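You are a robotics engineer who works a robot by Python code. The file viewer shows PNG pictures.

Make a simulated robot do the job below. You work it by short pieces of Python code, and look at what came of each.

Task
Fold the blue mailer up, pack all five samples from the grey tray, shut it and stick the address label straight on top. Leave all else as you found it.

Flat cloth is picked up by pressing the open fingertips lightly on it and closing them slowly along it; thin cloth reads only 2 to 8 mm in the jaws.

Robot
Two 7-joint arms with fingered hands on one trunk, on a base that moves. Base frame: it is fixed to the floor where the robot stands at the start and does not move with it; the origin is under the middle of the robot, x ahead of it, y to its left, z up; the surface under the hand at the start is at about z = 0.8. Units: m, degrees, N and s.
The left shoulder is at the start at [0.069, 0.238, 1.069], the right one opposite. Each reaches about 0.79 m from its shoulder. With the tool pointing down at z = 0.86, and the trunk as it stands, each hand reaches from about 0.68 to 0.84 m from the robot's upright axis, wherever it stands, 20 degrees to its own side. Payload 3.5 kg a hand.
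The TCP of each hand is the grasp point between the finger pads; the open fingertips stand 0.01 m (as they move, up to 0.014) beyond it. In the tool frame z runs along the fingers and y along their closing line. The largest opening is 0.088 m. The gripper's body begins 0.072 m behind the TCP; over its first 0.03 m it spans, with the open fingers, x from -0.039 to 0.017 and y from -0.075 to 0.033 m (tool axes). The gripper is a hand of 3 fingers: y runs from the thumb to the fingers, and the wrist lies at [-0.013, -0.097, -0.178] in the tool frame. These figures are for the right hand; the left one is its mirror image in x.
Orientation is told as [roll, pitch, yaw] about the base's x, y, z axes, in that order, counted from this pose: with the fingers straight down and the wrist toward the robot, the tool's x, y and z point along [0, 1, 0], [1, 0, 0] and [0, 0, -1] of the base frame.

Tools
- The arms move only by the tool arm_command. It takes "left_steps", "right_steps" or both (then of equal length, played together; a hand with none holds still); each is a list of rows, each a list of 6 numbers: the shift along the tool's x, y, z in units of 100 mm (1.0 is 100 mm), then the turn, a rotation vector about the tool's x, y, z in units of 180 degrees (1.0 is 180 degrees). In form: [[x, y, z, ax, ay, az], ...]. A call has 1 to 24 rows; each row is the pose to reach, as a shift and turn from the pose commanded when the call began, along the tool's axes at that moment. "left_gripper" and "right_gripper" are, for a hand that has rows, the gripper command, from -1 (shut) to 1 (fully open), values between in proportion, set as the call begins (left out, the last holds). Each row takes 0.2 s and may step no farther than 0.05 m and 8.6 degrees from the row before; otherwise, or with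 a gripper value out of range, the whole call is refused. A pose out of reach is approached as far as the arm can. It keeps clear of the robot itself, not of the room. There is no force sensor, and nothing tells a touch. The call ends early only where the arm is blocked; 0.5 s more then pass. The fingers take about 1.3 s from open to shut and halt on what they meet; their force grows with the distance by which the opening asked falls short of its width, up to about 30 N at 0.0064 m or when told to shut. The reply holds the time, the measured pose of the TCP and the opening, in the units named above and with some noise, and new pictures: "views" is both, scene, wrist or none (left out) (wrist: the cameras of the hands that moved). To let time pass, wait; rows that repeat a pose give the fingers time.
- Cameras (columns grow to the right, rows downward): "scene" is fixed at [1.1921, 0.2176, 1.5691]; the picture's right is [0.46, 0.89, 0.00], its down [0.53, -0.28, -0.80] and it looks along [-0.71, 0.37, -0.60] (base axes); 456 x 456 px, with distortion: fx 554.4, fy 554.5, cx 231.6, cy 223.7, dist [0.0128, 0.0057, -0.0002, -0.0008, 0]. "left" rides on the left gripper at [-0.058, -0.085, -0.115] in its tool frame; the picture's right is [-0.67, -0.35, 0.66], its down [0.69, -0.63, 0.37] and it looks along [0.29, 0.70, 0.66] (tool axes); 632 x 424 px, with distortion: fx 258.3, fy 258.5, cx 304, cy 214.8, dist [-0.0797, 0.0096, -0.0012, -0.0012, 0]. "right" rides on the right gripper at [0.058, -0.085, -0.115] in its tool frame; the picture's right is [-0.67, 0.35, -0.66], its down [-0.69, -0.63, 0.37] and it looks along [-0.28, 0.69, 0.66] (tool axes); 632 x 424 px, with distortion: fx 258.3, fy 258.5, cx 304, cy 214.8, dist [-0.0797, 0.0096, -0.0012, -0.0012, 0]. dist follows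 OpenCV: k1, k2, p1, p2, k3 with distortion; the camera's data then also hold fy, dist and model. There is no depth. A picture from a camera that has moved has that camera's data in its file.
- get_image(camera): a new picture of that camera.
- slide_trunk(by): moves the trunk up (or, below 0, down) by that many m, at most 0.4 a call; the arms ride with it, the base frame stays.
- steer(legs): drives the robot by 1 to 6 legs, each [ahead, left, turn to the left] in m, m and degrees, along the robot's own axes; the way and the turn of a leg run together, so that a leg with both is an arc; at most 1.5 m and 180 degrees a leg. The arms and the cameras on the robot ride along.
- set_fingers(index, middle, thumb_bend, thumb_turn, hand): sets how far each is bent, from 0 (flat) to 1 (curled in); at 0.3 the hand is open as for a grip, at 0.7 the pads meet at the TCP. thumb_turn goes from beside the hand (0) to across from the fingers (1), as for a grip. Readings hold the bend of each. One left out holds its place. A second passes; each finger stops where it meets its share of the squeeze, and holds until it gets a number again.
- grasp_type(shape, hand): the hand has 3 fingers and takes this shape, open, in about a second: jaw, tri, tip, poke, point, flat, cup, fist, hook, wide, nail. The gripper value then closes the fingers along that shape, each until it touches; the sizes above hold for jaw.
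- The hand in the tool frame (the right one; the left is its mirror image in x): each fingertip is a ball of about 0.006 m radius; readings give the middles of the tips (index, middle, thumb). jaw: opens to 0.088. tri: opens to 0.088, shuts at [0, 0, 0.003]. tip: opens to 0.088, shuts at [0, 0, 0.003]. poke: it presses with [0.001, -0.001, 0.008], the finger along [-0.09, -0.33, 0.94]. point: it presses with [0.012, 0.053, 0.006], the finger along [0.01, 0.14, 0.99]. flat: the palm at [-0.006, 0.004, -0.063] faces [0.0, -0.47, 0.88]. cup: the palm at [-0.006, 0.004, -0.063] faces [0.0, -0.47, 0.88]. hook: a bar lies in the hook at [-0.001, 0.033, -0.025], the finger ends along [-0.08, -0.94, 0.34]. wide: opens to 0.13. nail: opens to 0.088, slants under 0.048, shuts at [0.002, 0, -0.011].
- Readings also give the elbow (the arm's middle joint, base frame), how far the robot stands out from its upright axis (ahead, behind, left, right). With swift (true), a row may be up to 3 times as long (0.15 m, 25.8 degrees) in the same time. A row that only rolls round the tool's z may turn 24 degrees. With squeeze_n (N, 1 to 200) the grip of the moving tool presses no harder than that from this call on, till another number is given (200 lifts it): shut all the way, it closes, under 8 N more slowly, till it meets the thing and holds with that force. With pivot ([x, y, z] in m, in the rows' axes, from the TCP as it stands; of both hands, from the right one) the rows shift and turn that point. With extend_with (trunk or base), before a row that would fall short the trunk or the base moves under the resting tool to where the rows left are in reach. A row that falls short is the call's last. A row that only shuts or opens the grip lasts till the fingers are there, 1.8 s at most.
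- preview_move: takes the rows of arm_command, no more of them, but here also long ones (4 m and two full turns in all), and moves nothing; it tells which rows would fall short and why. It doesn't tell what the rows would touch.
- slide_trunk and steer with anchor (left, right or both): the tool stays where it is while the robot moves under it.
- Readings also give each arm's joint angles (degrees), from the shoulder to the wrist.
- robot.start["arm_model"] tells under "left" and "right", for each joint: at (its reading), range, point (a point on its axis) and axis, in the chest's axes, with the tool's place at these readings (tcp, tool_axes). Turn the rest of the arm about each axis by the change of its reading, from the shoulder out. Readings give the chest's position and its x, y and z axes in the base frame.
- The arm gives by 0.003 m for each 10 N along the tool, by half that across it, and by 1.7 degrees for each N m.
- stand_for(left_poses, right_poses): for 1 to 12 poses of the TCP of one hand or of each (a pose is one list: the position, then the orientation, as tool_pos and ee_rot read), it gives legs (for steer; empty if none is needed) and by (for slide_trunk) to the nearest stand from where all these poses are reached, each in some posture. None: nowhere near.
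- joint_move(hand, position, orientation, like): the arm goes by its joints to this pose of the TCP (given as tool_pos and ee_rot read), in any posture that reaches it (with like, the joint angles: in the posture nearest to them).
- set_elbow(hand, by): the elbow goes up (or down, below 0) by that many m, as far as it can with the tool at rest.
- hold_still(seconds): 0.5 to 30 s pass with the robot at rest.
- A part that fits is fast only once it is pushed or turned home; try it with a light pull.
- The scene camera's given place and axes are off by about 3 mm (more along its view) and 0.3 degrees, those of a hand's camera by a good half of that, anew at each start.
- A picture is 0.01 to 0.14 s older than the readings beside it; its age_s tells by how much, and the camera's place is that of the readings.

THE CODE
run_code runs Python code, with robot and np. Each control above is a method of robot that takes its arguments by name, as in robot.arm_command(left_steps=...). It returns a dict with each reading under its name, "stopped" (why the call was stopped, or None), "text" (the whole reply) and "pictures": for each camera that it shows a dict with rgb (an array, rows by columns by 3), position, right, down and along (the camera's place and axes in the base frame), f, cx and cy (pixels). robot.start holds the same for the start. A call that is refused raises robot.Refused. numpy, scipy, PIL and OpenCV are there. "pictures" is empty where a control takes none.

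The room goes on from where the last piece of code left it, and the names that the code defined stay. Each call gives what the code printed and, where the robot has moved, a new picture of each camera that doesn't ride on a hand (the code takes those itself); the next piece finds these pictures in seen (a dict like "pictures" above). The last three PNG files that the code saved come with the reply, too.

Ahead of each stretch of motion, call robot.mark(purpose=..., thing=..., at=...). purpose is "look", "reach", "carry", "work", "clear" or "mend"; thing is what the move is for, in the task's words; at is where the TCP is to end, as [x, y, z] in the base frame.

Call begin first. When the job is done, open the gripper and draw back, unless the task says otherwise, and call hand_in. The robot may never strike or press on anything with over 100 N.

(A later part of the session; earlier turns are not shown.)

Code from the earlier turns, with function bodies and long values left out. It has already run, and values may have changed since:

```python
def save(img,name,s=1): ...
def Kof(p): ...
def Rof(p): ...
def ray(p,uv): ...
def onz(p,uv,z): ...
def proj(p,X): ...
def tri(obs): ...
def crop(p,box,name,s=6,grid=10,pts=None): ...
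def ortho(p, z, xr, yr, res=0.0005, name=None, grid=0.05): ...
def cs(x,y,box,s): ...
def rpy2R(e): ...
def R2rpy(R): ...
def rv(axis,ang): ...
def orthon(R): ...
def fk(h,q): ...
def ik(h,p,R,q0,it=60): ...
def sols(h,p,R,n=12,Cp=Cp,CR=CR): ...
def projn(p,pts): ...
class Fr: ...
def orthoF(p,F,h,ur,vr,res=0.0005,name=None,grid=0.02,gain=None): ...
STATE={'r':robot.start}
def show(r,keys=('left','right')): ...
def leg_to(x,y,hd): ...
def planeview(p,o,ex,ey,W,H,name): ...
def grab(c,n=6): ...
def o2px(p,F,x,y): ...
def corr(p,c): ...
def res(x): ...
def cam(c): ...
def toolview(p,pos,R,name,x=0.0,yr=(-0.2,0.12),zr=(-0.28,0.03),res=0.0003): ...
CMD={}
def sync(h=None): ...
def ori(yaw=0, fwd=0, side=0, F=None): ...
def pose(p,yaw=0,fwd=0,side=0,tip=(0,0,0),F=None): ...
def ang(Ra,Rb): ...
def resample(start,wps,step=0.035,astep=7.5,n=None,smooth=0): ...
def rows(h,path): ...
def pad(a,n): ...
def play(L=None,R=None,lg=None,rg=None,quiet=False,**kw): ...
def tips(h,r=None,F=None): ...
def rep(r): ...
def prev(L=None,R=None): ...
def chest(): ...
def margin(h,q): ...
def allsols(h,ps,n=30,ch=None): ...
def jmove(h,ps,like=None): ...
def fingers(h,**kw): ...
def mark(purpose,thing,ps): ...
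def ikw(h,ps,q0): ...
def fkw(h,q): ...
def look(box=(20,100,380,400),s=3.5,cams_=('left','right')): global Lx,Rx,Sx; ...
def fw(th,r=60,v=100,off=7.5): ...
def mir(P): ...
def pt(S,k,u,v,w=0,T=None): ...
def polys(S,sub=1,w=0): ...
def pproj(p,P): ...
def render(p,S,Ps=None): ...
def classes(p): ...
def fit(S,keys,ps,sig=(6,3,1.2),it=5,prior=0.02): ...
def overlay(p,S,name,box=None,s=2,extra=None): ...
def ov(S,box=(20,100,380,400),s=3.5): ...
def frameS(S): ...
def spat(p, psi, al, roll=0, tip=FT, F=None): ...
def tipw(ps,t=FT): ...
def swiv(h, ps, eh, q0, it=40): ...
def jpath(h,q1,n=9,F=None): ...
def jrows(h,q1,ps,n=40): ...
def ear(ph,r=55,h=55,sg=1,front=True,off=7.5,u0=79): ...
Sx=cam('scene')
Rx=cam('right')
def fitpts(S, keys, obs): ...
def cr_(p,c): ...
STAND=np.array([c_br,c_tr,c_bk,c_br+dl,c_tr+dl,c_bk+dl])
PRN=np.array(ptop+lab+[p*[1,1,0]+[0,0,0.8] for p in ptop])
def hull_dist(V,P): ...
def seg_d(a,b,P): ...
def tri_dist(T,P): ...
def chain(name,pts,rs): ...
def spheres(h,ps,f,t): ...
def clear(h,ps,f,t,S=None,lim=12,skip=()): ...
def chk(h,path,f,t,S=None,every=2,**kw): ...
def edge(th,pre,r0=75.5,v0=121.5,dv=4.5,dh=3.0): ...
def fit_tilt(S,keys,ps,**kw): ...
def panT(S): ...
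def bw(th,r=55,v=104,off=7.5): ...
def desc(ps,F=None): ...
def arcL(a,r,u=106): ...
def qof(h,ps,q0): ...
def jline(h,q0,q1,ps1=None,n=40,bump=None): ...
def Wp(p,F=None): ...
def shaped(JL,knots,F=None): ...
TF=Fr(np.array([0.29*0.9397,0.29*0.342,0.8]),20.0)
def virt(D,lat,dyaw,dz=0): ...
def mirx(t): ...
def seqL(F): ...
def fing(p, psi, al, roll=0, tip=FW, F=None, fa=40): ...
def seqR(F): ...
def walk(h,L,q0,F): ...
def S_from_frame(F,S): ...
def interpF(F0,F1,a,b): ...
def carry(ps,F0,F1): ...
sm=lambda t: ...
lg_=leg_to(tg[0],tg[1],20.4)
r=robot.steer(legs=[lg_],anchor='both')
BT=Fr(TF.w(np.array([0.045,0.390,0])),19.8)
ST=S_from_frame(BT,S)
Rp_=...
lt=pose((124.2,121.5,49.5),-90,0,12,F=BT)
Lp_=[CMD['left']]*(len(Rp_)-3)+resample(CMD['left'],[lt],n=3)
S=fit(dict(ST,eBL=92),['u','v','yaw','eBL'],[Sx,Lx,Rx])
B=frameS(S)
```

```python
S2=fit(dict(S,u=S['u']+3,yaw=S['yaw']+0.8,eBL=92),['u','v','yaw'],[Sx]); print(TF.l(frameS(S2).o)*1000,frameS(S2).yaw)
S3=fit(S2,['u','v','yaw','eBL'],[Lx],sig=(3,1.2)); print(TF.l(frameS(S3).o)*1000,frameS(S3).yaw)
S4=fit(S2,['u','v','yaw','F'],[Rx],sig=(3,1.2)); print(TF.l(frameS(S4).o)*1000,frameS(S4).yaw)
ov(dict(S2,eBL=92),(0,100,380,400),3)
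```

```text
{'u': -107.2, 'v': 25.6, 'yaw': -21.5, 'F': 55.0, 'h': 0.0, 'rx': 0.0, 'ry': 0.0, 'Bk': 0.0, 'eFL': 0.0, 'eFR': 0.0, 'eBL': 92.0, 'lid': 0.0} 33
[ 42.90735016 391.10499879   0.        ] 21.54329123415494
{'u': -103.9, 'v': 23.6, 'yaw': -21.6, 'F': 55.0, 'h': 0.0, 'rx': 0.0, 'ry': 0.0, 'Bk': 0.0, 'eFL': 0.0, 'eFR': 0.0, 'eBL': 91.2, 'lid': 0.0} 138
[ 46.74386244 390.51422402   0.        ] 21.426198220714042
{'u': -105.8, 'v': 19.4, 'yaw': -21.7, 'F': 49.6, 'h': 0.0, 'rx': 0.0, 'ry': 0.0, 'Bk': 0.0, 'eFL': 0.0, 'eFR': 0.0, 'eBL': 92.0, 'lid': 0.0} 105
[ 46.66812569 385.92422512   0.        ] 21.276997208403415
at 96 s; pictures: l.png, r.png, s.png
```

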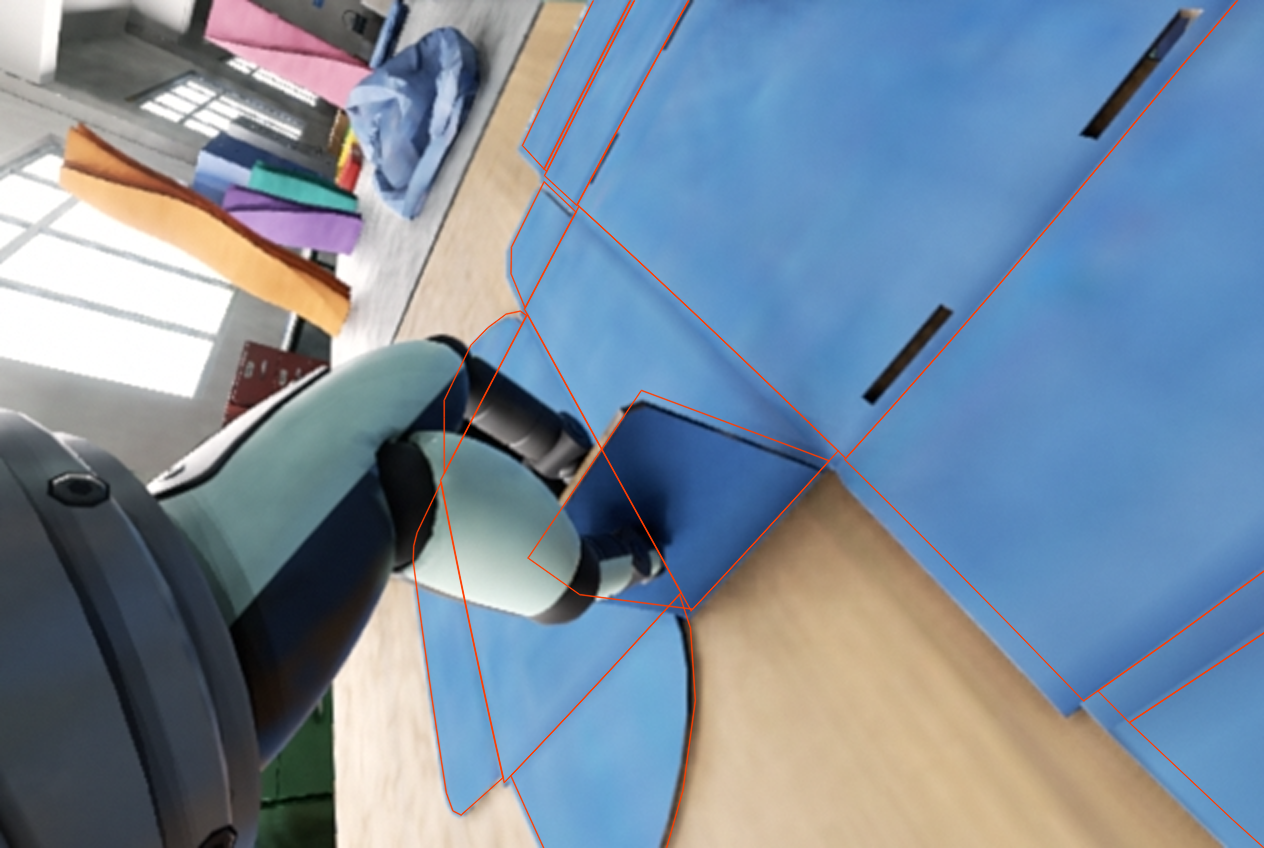

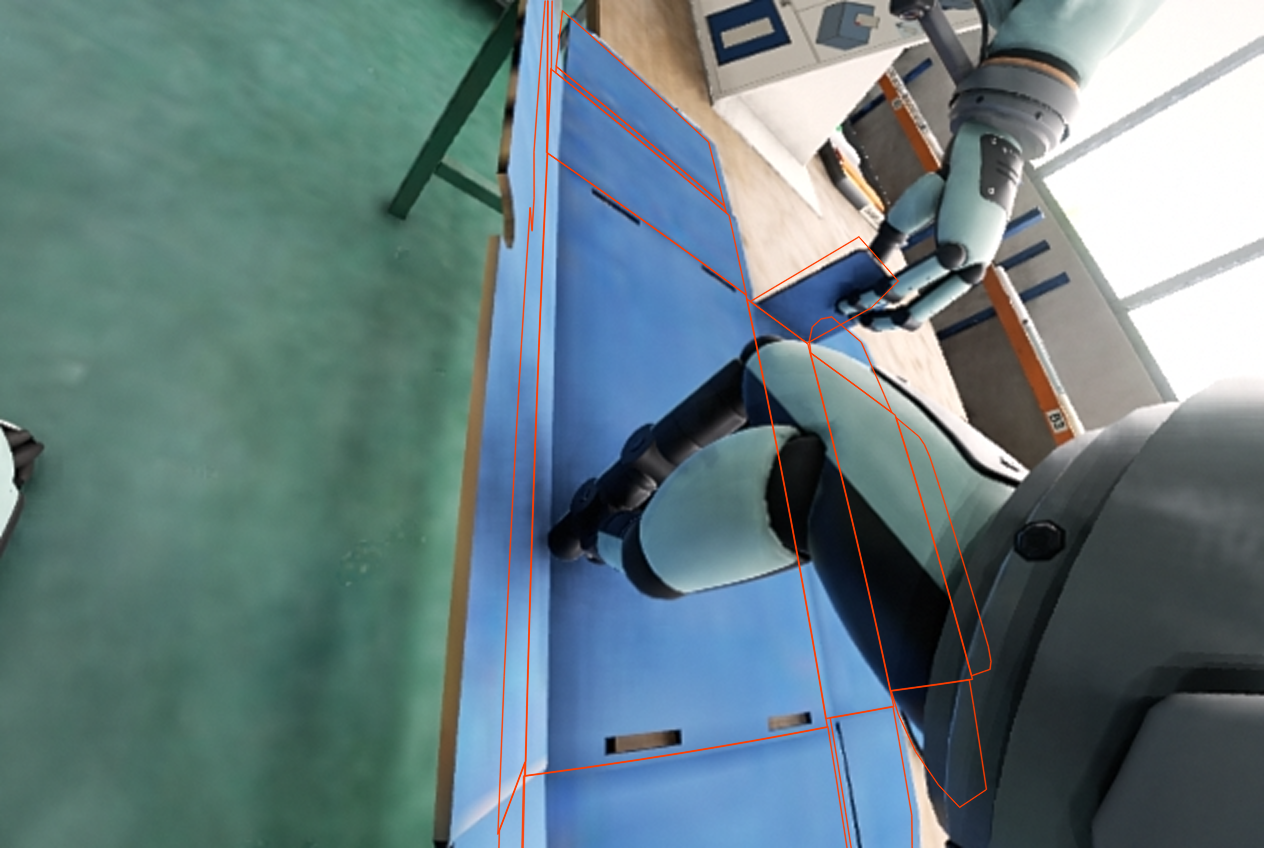

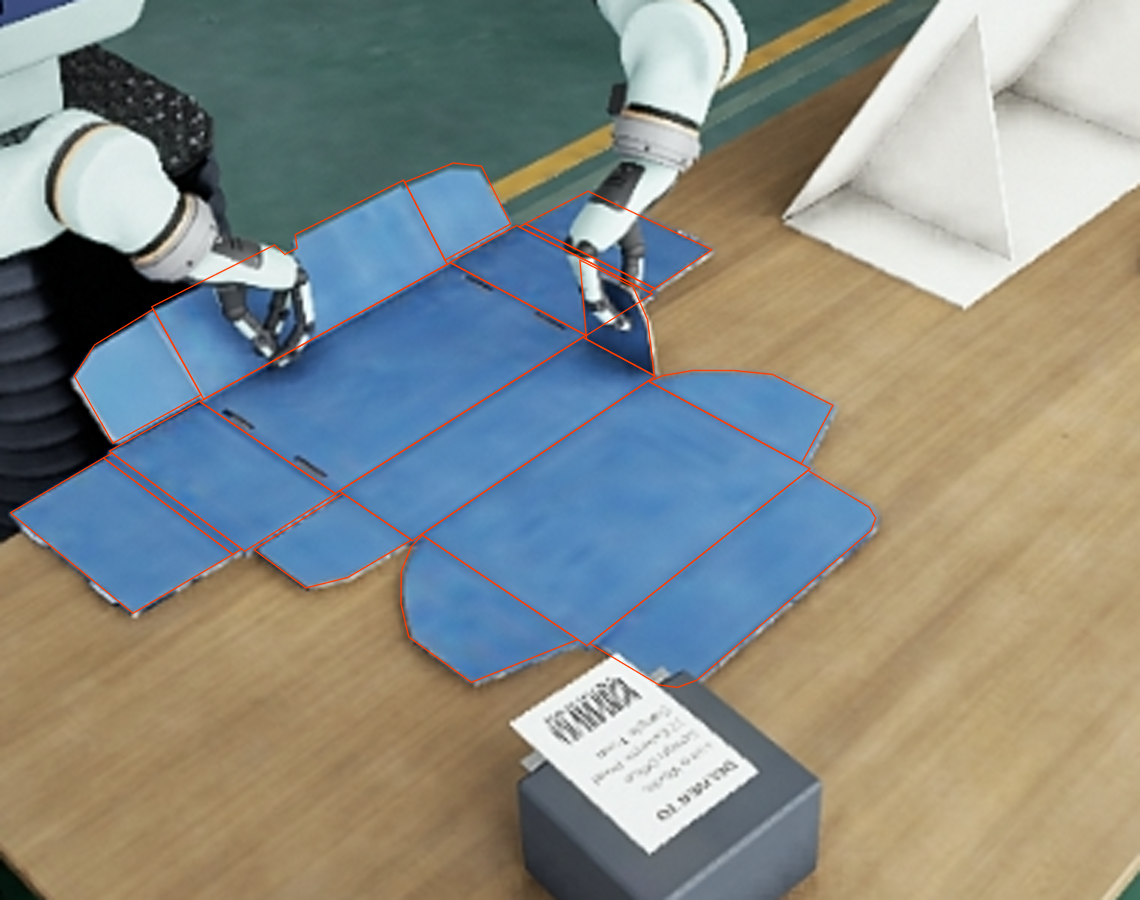

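```python
sync()
S=dict(S3); S['u']=(S3['u']+S4['u'])/2; S['v']=(S3['v']+S4['v'])/2; S['yaw']=(S3['yaw']+S4['yaw'])/2; S['F']=52; S['eBL']=92
B=frameS(S)
p_=B.l(CMD['right'][0])*1000
a=(Wp(p_+np.array([-3.5,0,0])),CMD['right'][1])
Rp_=[a,a]+resample(a,[pose((-30,-35,24),55),pose((12,-5,24),48)],step=0.035)+[pose((20,0,h_),48) for h_ in (15,9,4)]
mark('reach','base of the mailer',Rp_[-1])
play(R=Rp_)
look()
S2=fit(dict(S,yaw=S['yaw']-1),['u','v','yaw'],[Sx]); print(TF.l(frameS(S2).o)*1000,frameS(S2).yaw)
S3=fit(S2,['u','v','yaw','eBL'],[Lx],sig=(3,1.2)); print(TF.l(frameS(S3).o)*1000,frameS(S3).yaw)
S4=fit(S3,['u','v','yaw'],[Rx],sig=(3,1.2)); print(TF.l(frameS(S4).o)*1000,frameS(S4).yaw)
ov(S3,(0,100,380,400),3)
```

```text
t 98.1 stopped None base [-0.3478, 0.2555, 20.9] chest [-0.3048, 0.2754, 1.069]
  left tcp [122.  120.9  48.9] err [-0.1  0.3  0.9] 0.1 w 0.0 bend [0.71, 0.71, 0.69, 1.0] q [101, 41, -97, 44, -52, 68, 72] elb [-179.  294.  287.]
      tips [[117.6, 117.8, 44.6], [132.5, 117.3, 48.0], [123.9, 127.5, 46.8]]
  right tcp [22.9  0.9 12.2] err [2.9 0.9 8.2] 0.4 w 0.0 bend [0.75, 0.72, 0.76, 1.0] q [80, 34, -61, 85, 80, -67, 36] elb [-192. -321.  182.]
      tips [[14.8, -2.3, 12.6], [30.4, -5.0, 10.4], [25.0, 0.0, 12.2]]
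{'u': -108.7, 'v': 28.3, 'yaw': -21.9, 'F': 52.0, 'h': 0.0, 'rx': 0.0, 'ry': 0.0, 'Bk': 0.0, 'eFL': 0.0, 'eFR': 0.0, 'eBL': 92.0, 'lid': 0.0} 47
[ 40.52000643 393.04777528   0.        ] 21.0657060047383
{'u': -103.5, 'v': 25.1, 'yaw': -22.2, 'F': 52.0, 'h': 0.0, 'rx': 0.0, 'ry': 0.0, 'Bk': 0.0, 'eFL': 0.0, 'eFR': 0.0, 'eBL': 77.6, 'lid': 0.0} 139
[ 46.53038965 392.10307026   0.        ] 20.758310218909592
{'u': -102.2, 'v': 9.9, 'yaw': -20.5, 'F': 52.0, 'h': 0.0, 'rx': 0.0, 'ry': 0.0, 'Bk': 0.0, 'eFL': 0.0, 'eFR': 0.0, 'eBL': 77.6, 'lid': 0.0} 471
[ 53.68374509 378.56545211   0.        ] 22.525455948313652
at 98 s; pictures: scene, l.png, r.png, s.png
```

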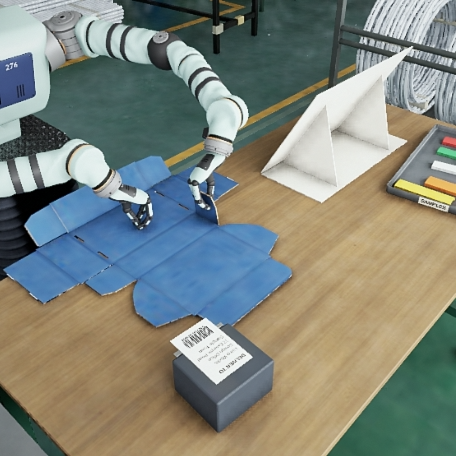

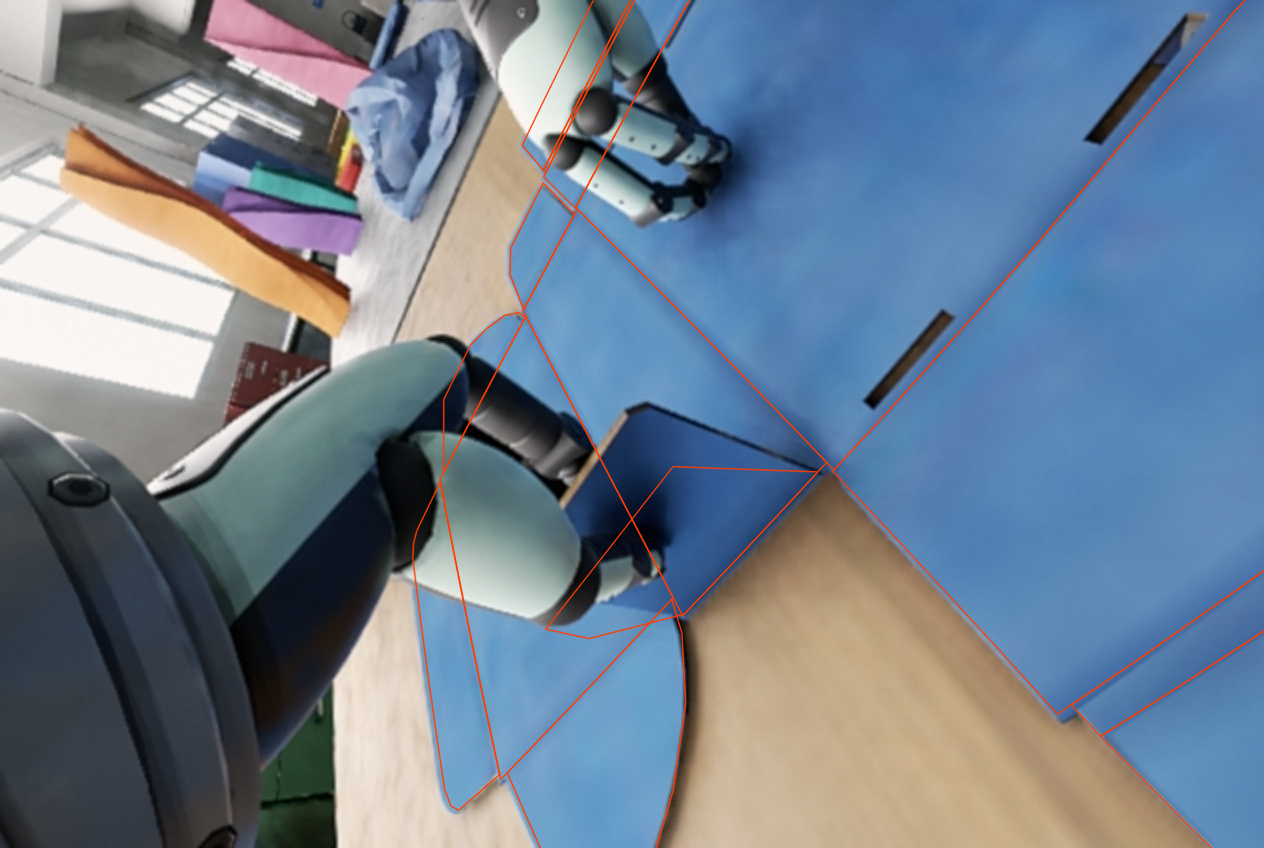

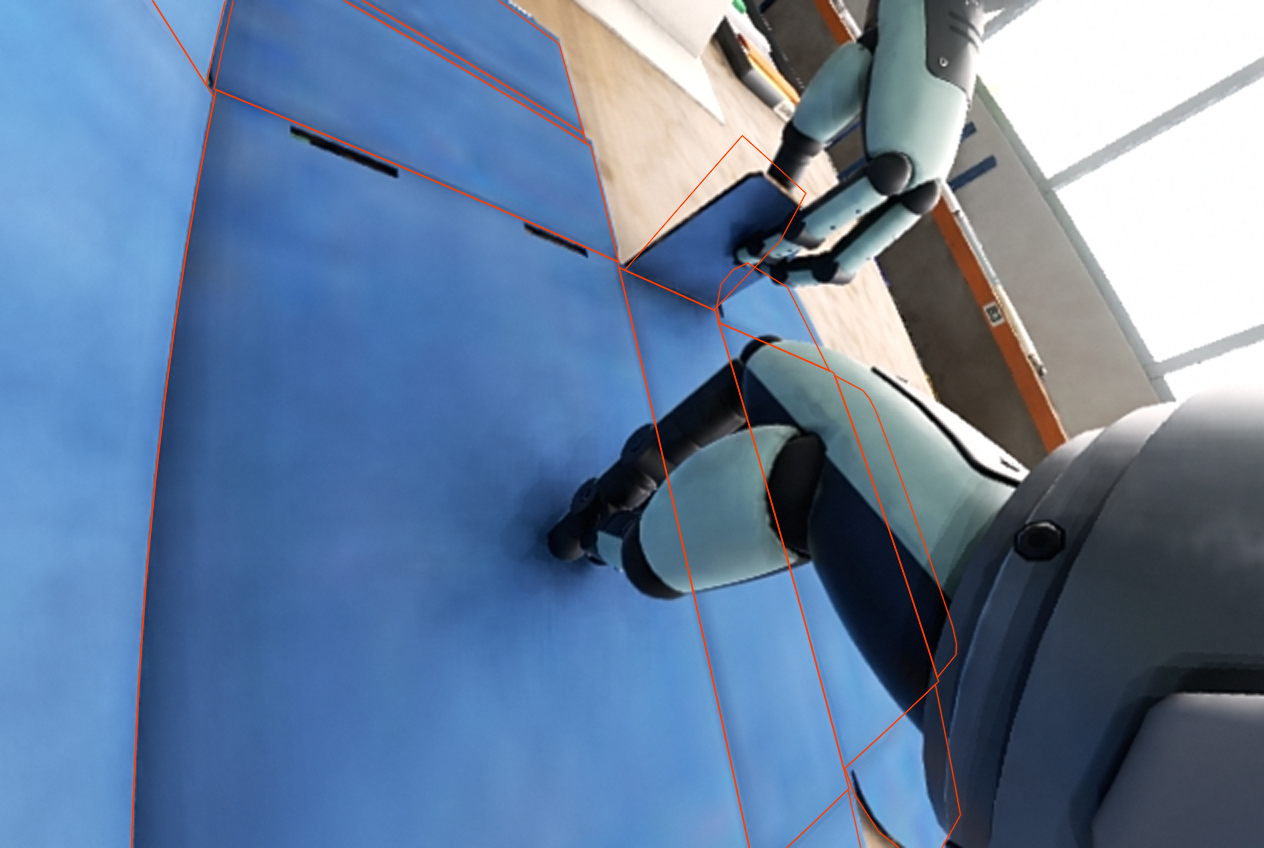

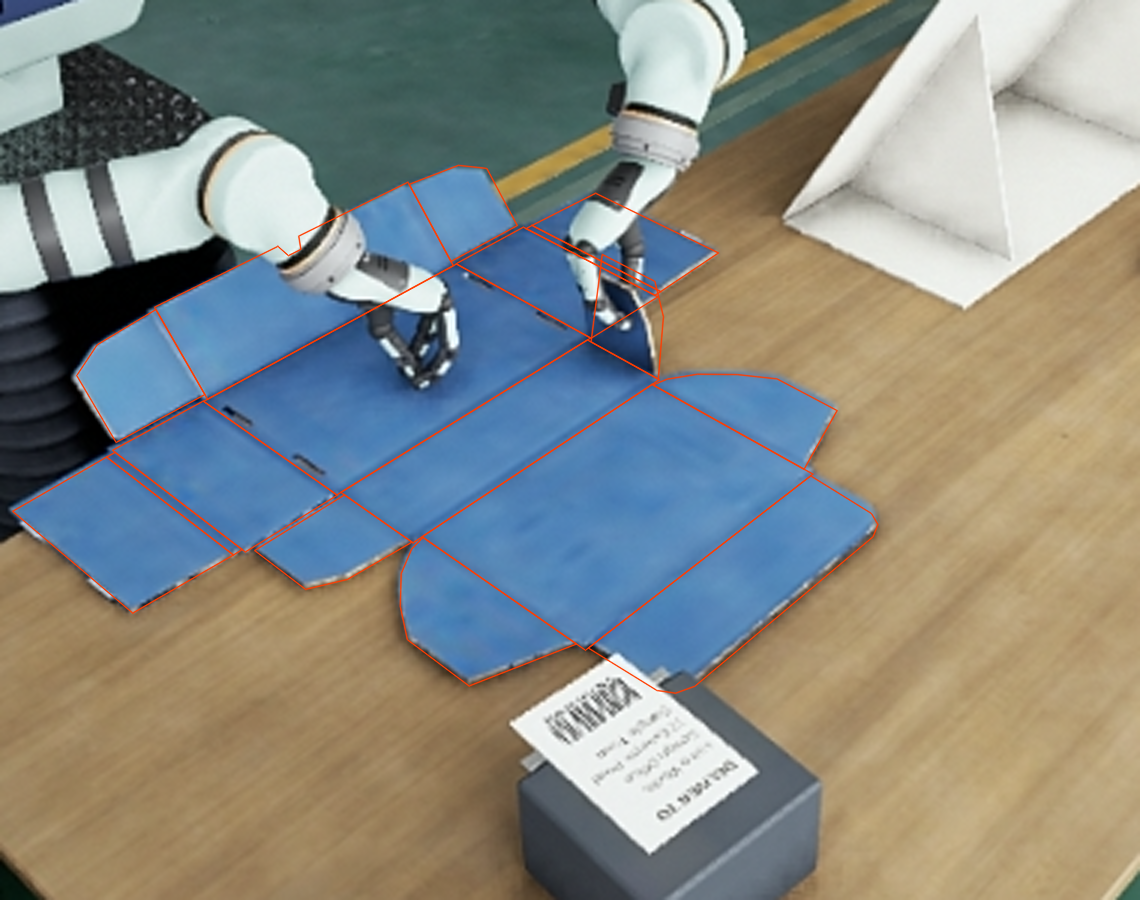

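```python
S=dict(S3,eBL=91); B=frameS(S)
for bk in (0,5,10,15,20,30):
    Pz=polys(dict(S,Bk=bk),sub=1); allp=np.concatenate(list(Pz.values())); print(bk,round(hull_dist(PRN,allp).min()*1000),round(hull_dist(STAND,allp).min()*1000),end=' | ')
TC=np.array([0,0,0.003])
c0=tipw(CMD['left'],TC); print(c0)
r0,s0=c0[0]-79,c0[2]-1.5
def earpose(th,ph,side,r=None,s=None,dh=0,du=0):
    r=r0 if r is None else r; s=s0 if s is None else s
    t,p=np.radians(th),np.radians(ph)
    o=s*np.sin(p)
    P=np.array([79+r*np.cos(t)-o*np.sin(t)+du,121.5+s*np.cos(p),1.5+r*np.sin(t)+o*np.cos(t)+dh])
    return pose(P,-90+(ph-90),0,side,tip=TC)
ths=[3,7,12,18,25,32,40]
Lp_=[earpose(t,91,12+18*t/90) for t in ths]
print(desc(Lp_[0]),desc(CMD['left']))
mark('work','back wall of the mailer',Lp_[-1])
play(L=Lp_)
look()
St=fit(dict(S,Bk=35),['Bk'],[Sx]); ov(St,(0,60,380,400),3)
```

```text
0 46 74 | 5 44 74 | 10 45 74 | 15 47 74 | 20 57 74 | 30 96 74 | [121.58794736 118.04913216  45.0666905 ]
([119.0, 121.0, 50.0], [[0.98, 0.02, 0.22], [0.02, -1.0, 0.0], [0.22, 0.0, -0.98]]) ([121.0, 118.0, 48.0], [[0.98, -0.01, 0.21], [-0.01, -1.0, -0.01], [0.21, 0.0, -0.98]])
t 100.0 stopped None base [-0.3479, 0.2555, 20.9] chest [-0.306, 0.2759, 1.0682]
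  left tcp [ 82.4 122.4  63.6] err [-0.2  1.7 -1.5] 0.4 w 0.0 bend [0.71, 0.71, 0.69, 1.0] q [104, 57, -99, 75, -54, 44, 90] elb [-213.  356.  321.]
      tips [[78.8, 119.1, 58.8], [92.0, 119.7, 65.2], [83.7, 129.5, 62.1]]
  right tcp [20.  -0.7 12.1] err [-0.1  3.   8.1] 0.3 w 0.0 bend [0.75, 0.72, 0.76, 1.0] q [80, 34, -61, 85, 80, -67, 36] elb [-189. -327.  182.]
      tips [[12.0, -3.9, 12.6], [26.3, -6.2, 11.6], [22.2, -1.5, 12.1]]
{'u': -103.5, 'v': 25.1, 'yaw': -22.2, 'F': 52.0, 'h': 0.0, 'rx': 0.0, 'ry': 0.0, 'Bk': 22.4, 'eFL': 0.0, 'eFR': 0.0, 'eBL': 91.0, 'lid': 0.0} 451
at 100 s; pictures: scene, l.png, r.png, s.png
```

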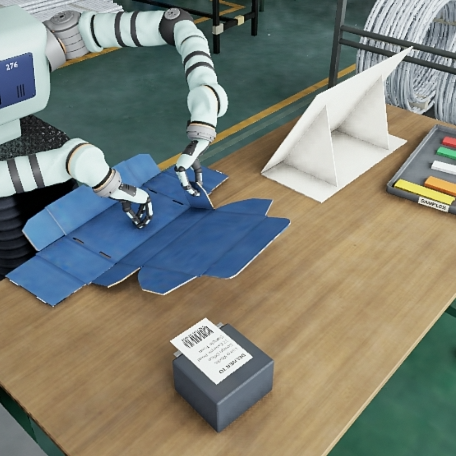

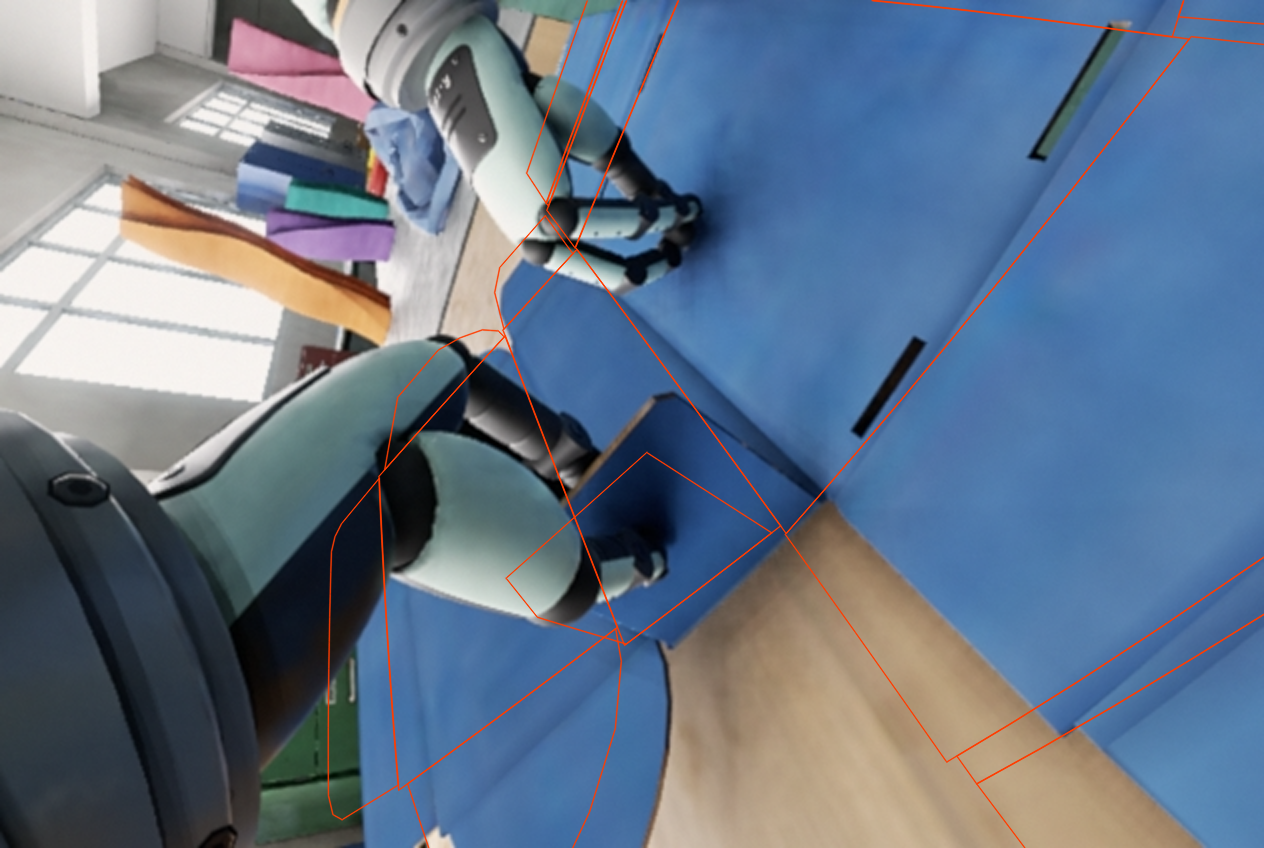

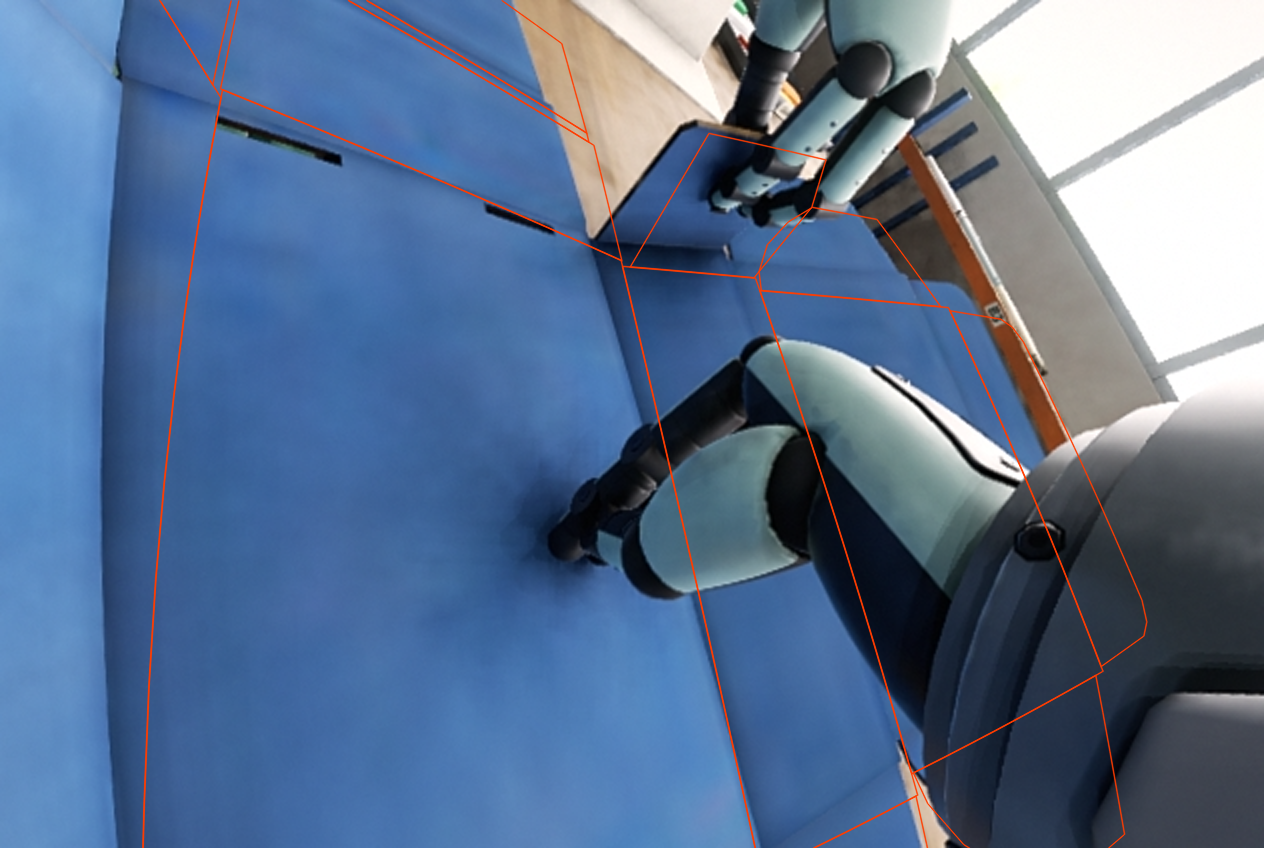

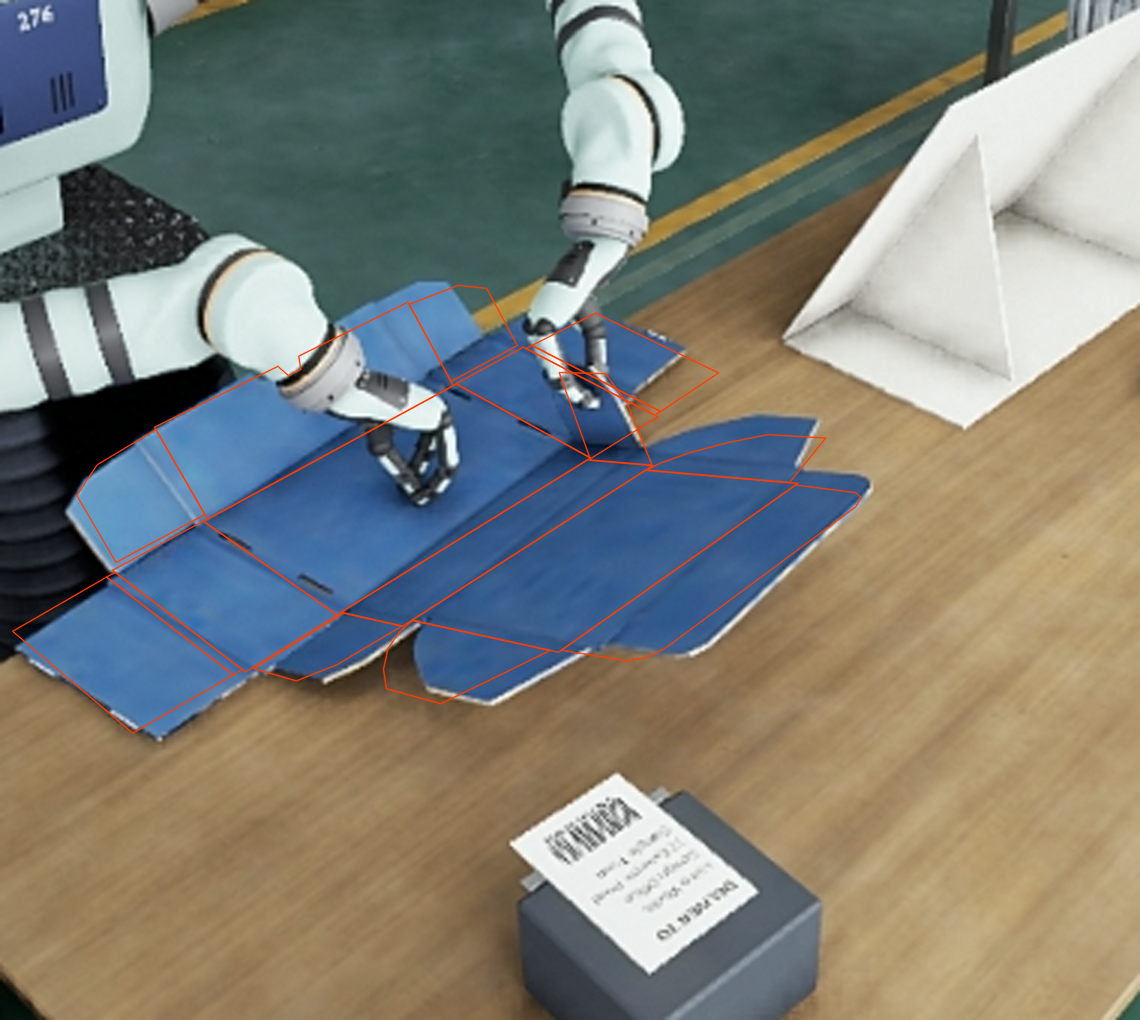

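```python
St=fit(dict(S,Bk=24,yaw=S['yaw']+5,u=S['u']-5),['u','v','yaw','Bk'],[Sx])
St=fit(St,['u','v','yaw','Bk','lid','eBL','F'],[Sx],sig=(3,1.2))
St2=fit(St,['u','v','yaw','Bk','lid','h','rx','ry'],[Sx],sig=(3,1.2))
St3=fit(St,['u','v','yaw','Bk','lid'],[Lx],sig=(3,1.2))
for s_ in (St,St2,St3): print(TF.l(frameS(s_).o)*1000,frameS(s_).yaw)
ov(St,(0,60,380,400),3)
```

```text
{'u': -117.9, 'v': 30.6, 'yaw': -16.3, 'F': 52.0, 'h': 0.0, 'rx': 0.0, 'ry': 0.0, 'Bk': 18.5, 'eFL': 0.0, 'eFR': 0.0, 'eBL': 91.0, 'lid': 0.0} 33
{'u': -118.2, 'v': 30.7, 'yaw': -16.2, 'F': 55.2, 'h': 0.0, 'rx': 0.0, 'ry': 0.0, 'Bk': 17.9, 'eFL': 0.0, 'eFR': 0.0, 'eBL': 100.8, 'lid': 0.8} 31
{'u': -119.9, 'v': 33.0, 'yaw': -16.0, 'F': 55.2, 'h': -2.7, 'rx': -0.1, 'ry': 0.2, 'Bk': 18.4, 'eFL': 0.0, 'eFR': 0.0, 'eBL': 100.8, 'lid': 0.4} 29
{'u': -113.0, 'v': 28.0, 'yaw': -16.8, 'F': 55.2, 'h': 0.0, 'rx': 0.0, 'ry': 0.0, 'Bk': 21.3, 'eFL': 0.0, 'eFR': 0.0, 'eBL': 100.8, 'lid': -0.8} 151
[ 30.81012246 391.4752939    0.        ] 26.839574844914342
[ 28.32328328 392.96868946   0.        ] 26.96392630336549
[ 36.6803536  391.00481092   0.        ] 26.21384231368936
at 100 s; pictures: l.png, r.png, s.png
```

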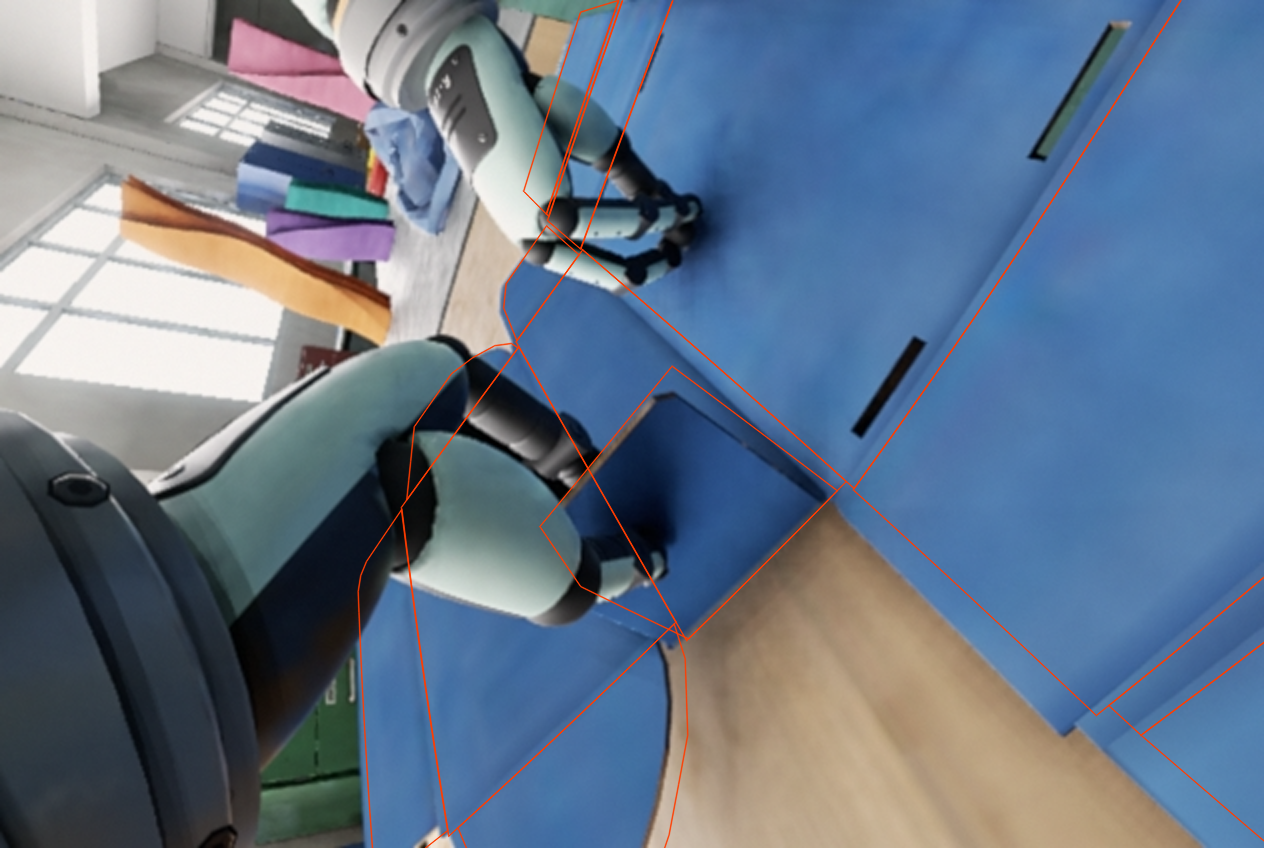

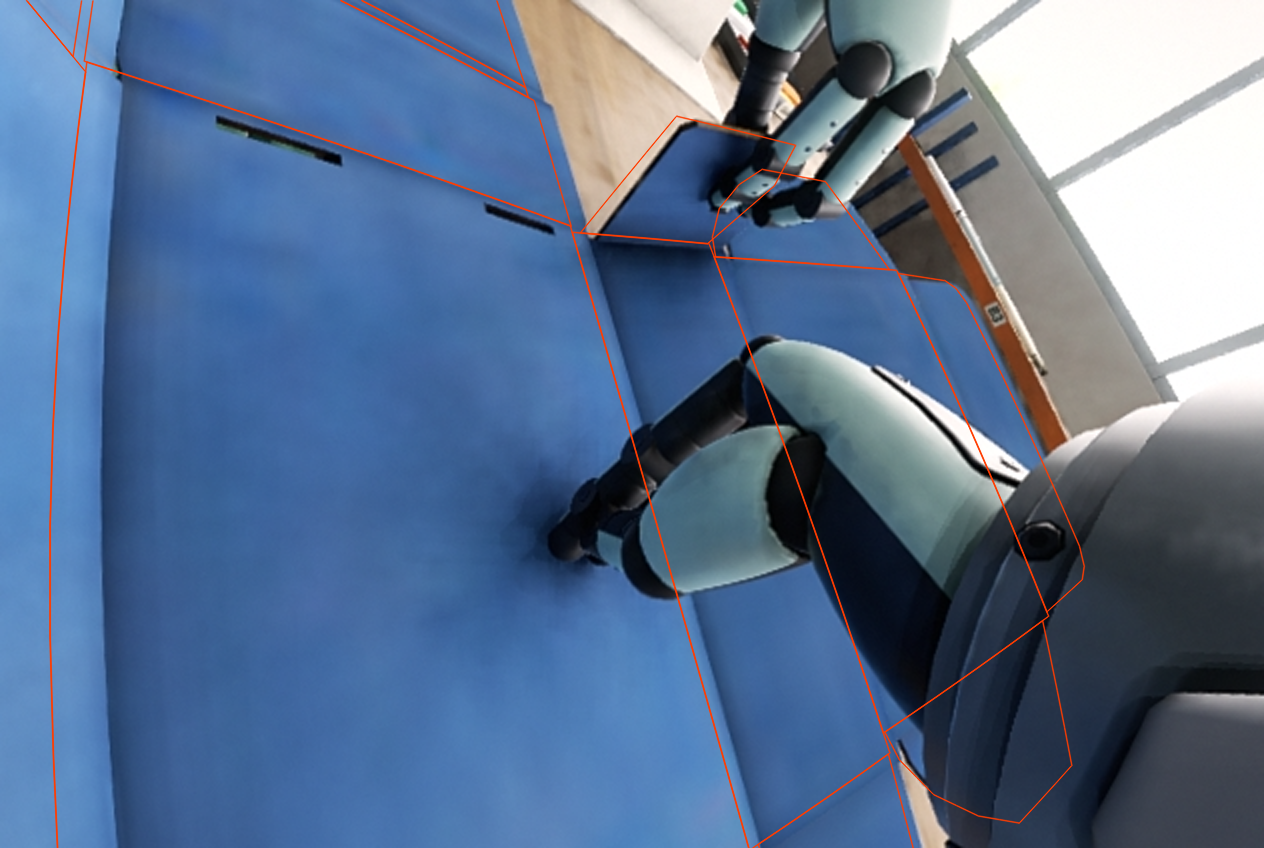

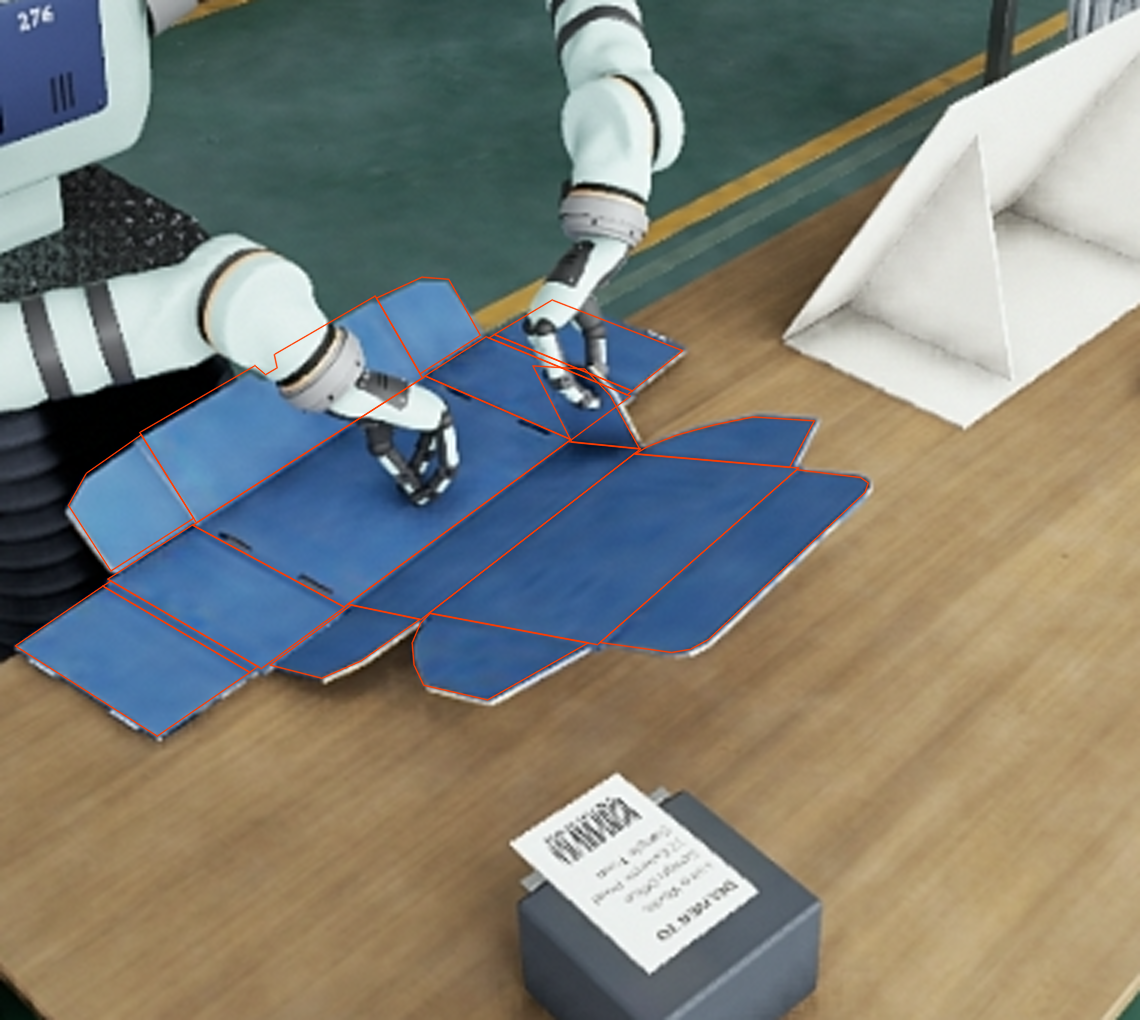

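```python
S=dict(St3,Bk=19.5,lid=0,yaw=St3['yaw']+0.2,F=54); B=frameS(S)
rep(STATE['r'])
c0=tipw((np.array(STATE['r']['left_tool_pos']),CMD['left'][1]),TC); cc=tipw(CMD['left'],TC); print(c0,cc)
t=np.radians(S['Bk']); du,dh=c0[0]-79,c0[2]-1.5
r0=du*np.cos(t)+dh*np.sin(t); o_=-du*np.sin(t)+dh*np.cos(t); s0=np.hypot(o_,121.5-c0[1]); ph0=np.degrees(np.arctan2(o_,c0[1]-121.5)); print(r0,s0,ph0)
MS=np.array([-0.009,0.0,0.0022])
tgt=pose((75.5,25,1.5),78,0,10,tip=MS)
mid=pose((74,25,3.5),78,0,10,tip=MS)
Rp_=resample(CMD['right'],[mid],step=0.02)+[tgt]
for bk in (20,45,70): print(bk,clear('right',pose((75.5,25,9),78,0,10,tip=MS),'shut','shut',dict(S,Bk=bk),lim=12))
print(len(Rp_))
```

```text
t 100.0 stopped None base [-0.3479, 0.2555, 20.9] chest [-0.306, 0.2759, 1.0682]
  left tcp [104.  113.7  63.6] err [-0.   1.7 -1.5] 0.4 w 0.0 bend [0.71, 0.71, 0.69, 1.0] q [104, 57, -99, 75, -54, 44, 90] elb [-167.  375.  321.]
      tips [[100.1, 110.8, 58.8], [113.2, 110.0, 65.2], [106.0, 120.6, 62.1]]
  right tcp [29.8 -2.7 12.1] err [0.2 3.  8.1] 0.3 w 0.0 bend [0.75, 0.72, 0.76, 1.0] q [80, 34, -61, 85, 80, -67, 36] elb [-210. -307.  182.]
      tips [[21.5, -5.1, 12.6], [35.4, -8.7, 11.6], [31.9, -3.7, 12.1]]
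[104.99125798 113.58260604  60.78092214] [105.02699725 111.90201517  62.24394302]
44.2888166065219 47.863964225843446 99.52131475523424
20 table:mid 8,midtip 2,idxtip 5,th 11,thtip 4 | base:mid 5,midtip -1,idxtip 2,th 8,thtip 1 | Bk:mid 4,midtip 0,idxtip 11,thtip 9
45 table:mid 8,midtip 2,idxtip 5,th 11,thtip 4 | base:mid 5,midtip -1,idxtip 2,th 8,thtip 1 | Bk:mid 1,midtip -1,idxtip 11,thtip 9
70 table:mid 8,midtip 2,idxtip 5,th 11,thtip 4 | base:mid 5,midtip -1,idxtip 2,th 8,thtip 1 | Bk:palm -1,mid -6,midtip -3,idx 11,idxtip 11,th 10,thtip 8 | lid:palm -3,flange -8,wrist 1,mid 0
6
at 100 s; pictures: none, as the robot has not moved
```

```python
tgt=pose((75.5,25,1.5),78,0,-10,tip=MS)
mid=pose((75,25,4),78,0,-10,tip=MS)
for bk in (20,45,70): print(bk,clear('right',pose((75.5,25,9),78,0,-10,tip=MS),'shut','shut',dict(S,Bk=bk),lim=12))
first=(CMD['right'][0]+np.array([0,0,0.002]),CMD['right'][1])
Rp_=resample(first,[mid],step=0.02)+[tgt]
mark('reach','back wall crease of the mailer',tgt)
play(R=Rp_)
look()
St=fit(S,['u','v','yaw','Bk'],[Sx]); print(TF.l(frameS(St).o)*1000,frameS(St).yaw)
ov(S,(0,60,380,400),3)
```

```text
20 table:mid 8,midtip 2,idx 10,idxtip 0,th 8,thtip 1 | base:mid 5,midtip -1,idx 7,idxtip -3,th 5,thtip -2 | Bk:mid 4,midtip 0,idxtip 9,thtip 7
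45 table:mid 8,midtip 2,idx 10,idxtip 0,th 8,thtip 1 | base:mid 5,midtip -1,idx 7,idxtip -3,th 5,thtip -2 | Bk:mid 2,midtip -1,idxtip 9,thtip 7
70 table:mid 8,midtip 2,idx 10,idxtip 0,th 8,thtip 1 | base:mid 5,midtip -1,idx 7,idxtip -3,th 5,thtip -2 | Bk:mid -2,midtip -3,idxtip 9,th 11,thtip 7
t 101.6 stopped None base [-0.3479, 0.2555, 20.9] chest [-0.3056, 0.2754, 1.0682]
  left tcp [103.3 113.2  62.2] err [-0.7  1.2 -2.9] 0.2 w 0.0 bend [0.71, 0.71, 0.69, 1.0] q [104, 57, -99, 75, -54, 44, 90] elb [-164.  377.  319.]
      tips [[99.4, 110.3, 57.4], [112.6, 109.5, 63.8], [105.3, 120.2, 60.7]]
  right tcp [65.8 28.1 10.5] err [-0.6  1.2  8.4] 0.3 w 0.0 bend [0.75, 0.72, 0.75, 1.0] q [84, 23, -56, 61, 100, -67, -22] elb [-194. -247.  184.]
      tips [[60.4, 21.4, 10.3], [74.7, 26.9, 10.5], [68.1, 28.4, 10.9]]
{'u': -117.1, 'v': 31.8, 'yaw': -16.2, 'F': 54.0, 'h': 0.0, 'rx': 0.0, 'ry': 0.0, 'Bk': 19.4, 'eFL': 0.0, 'eFR': 0.0, 'eBL': 100.8, 'lid': 0.0} 37
[ 31.38502778 392.90398714   0.        ] 26.839978139185007
at 102 s; pictures: scene, l.png, r.png, s.png
```

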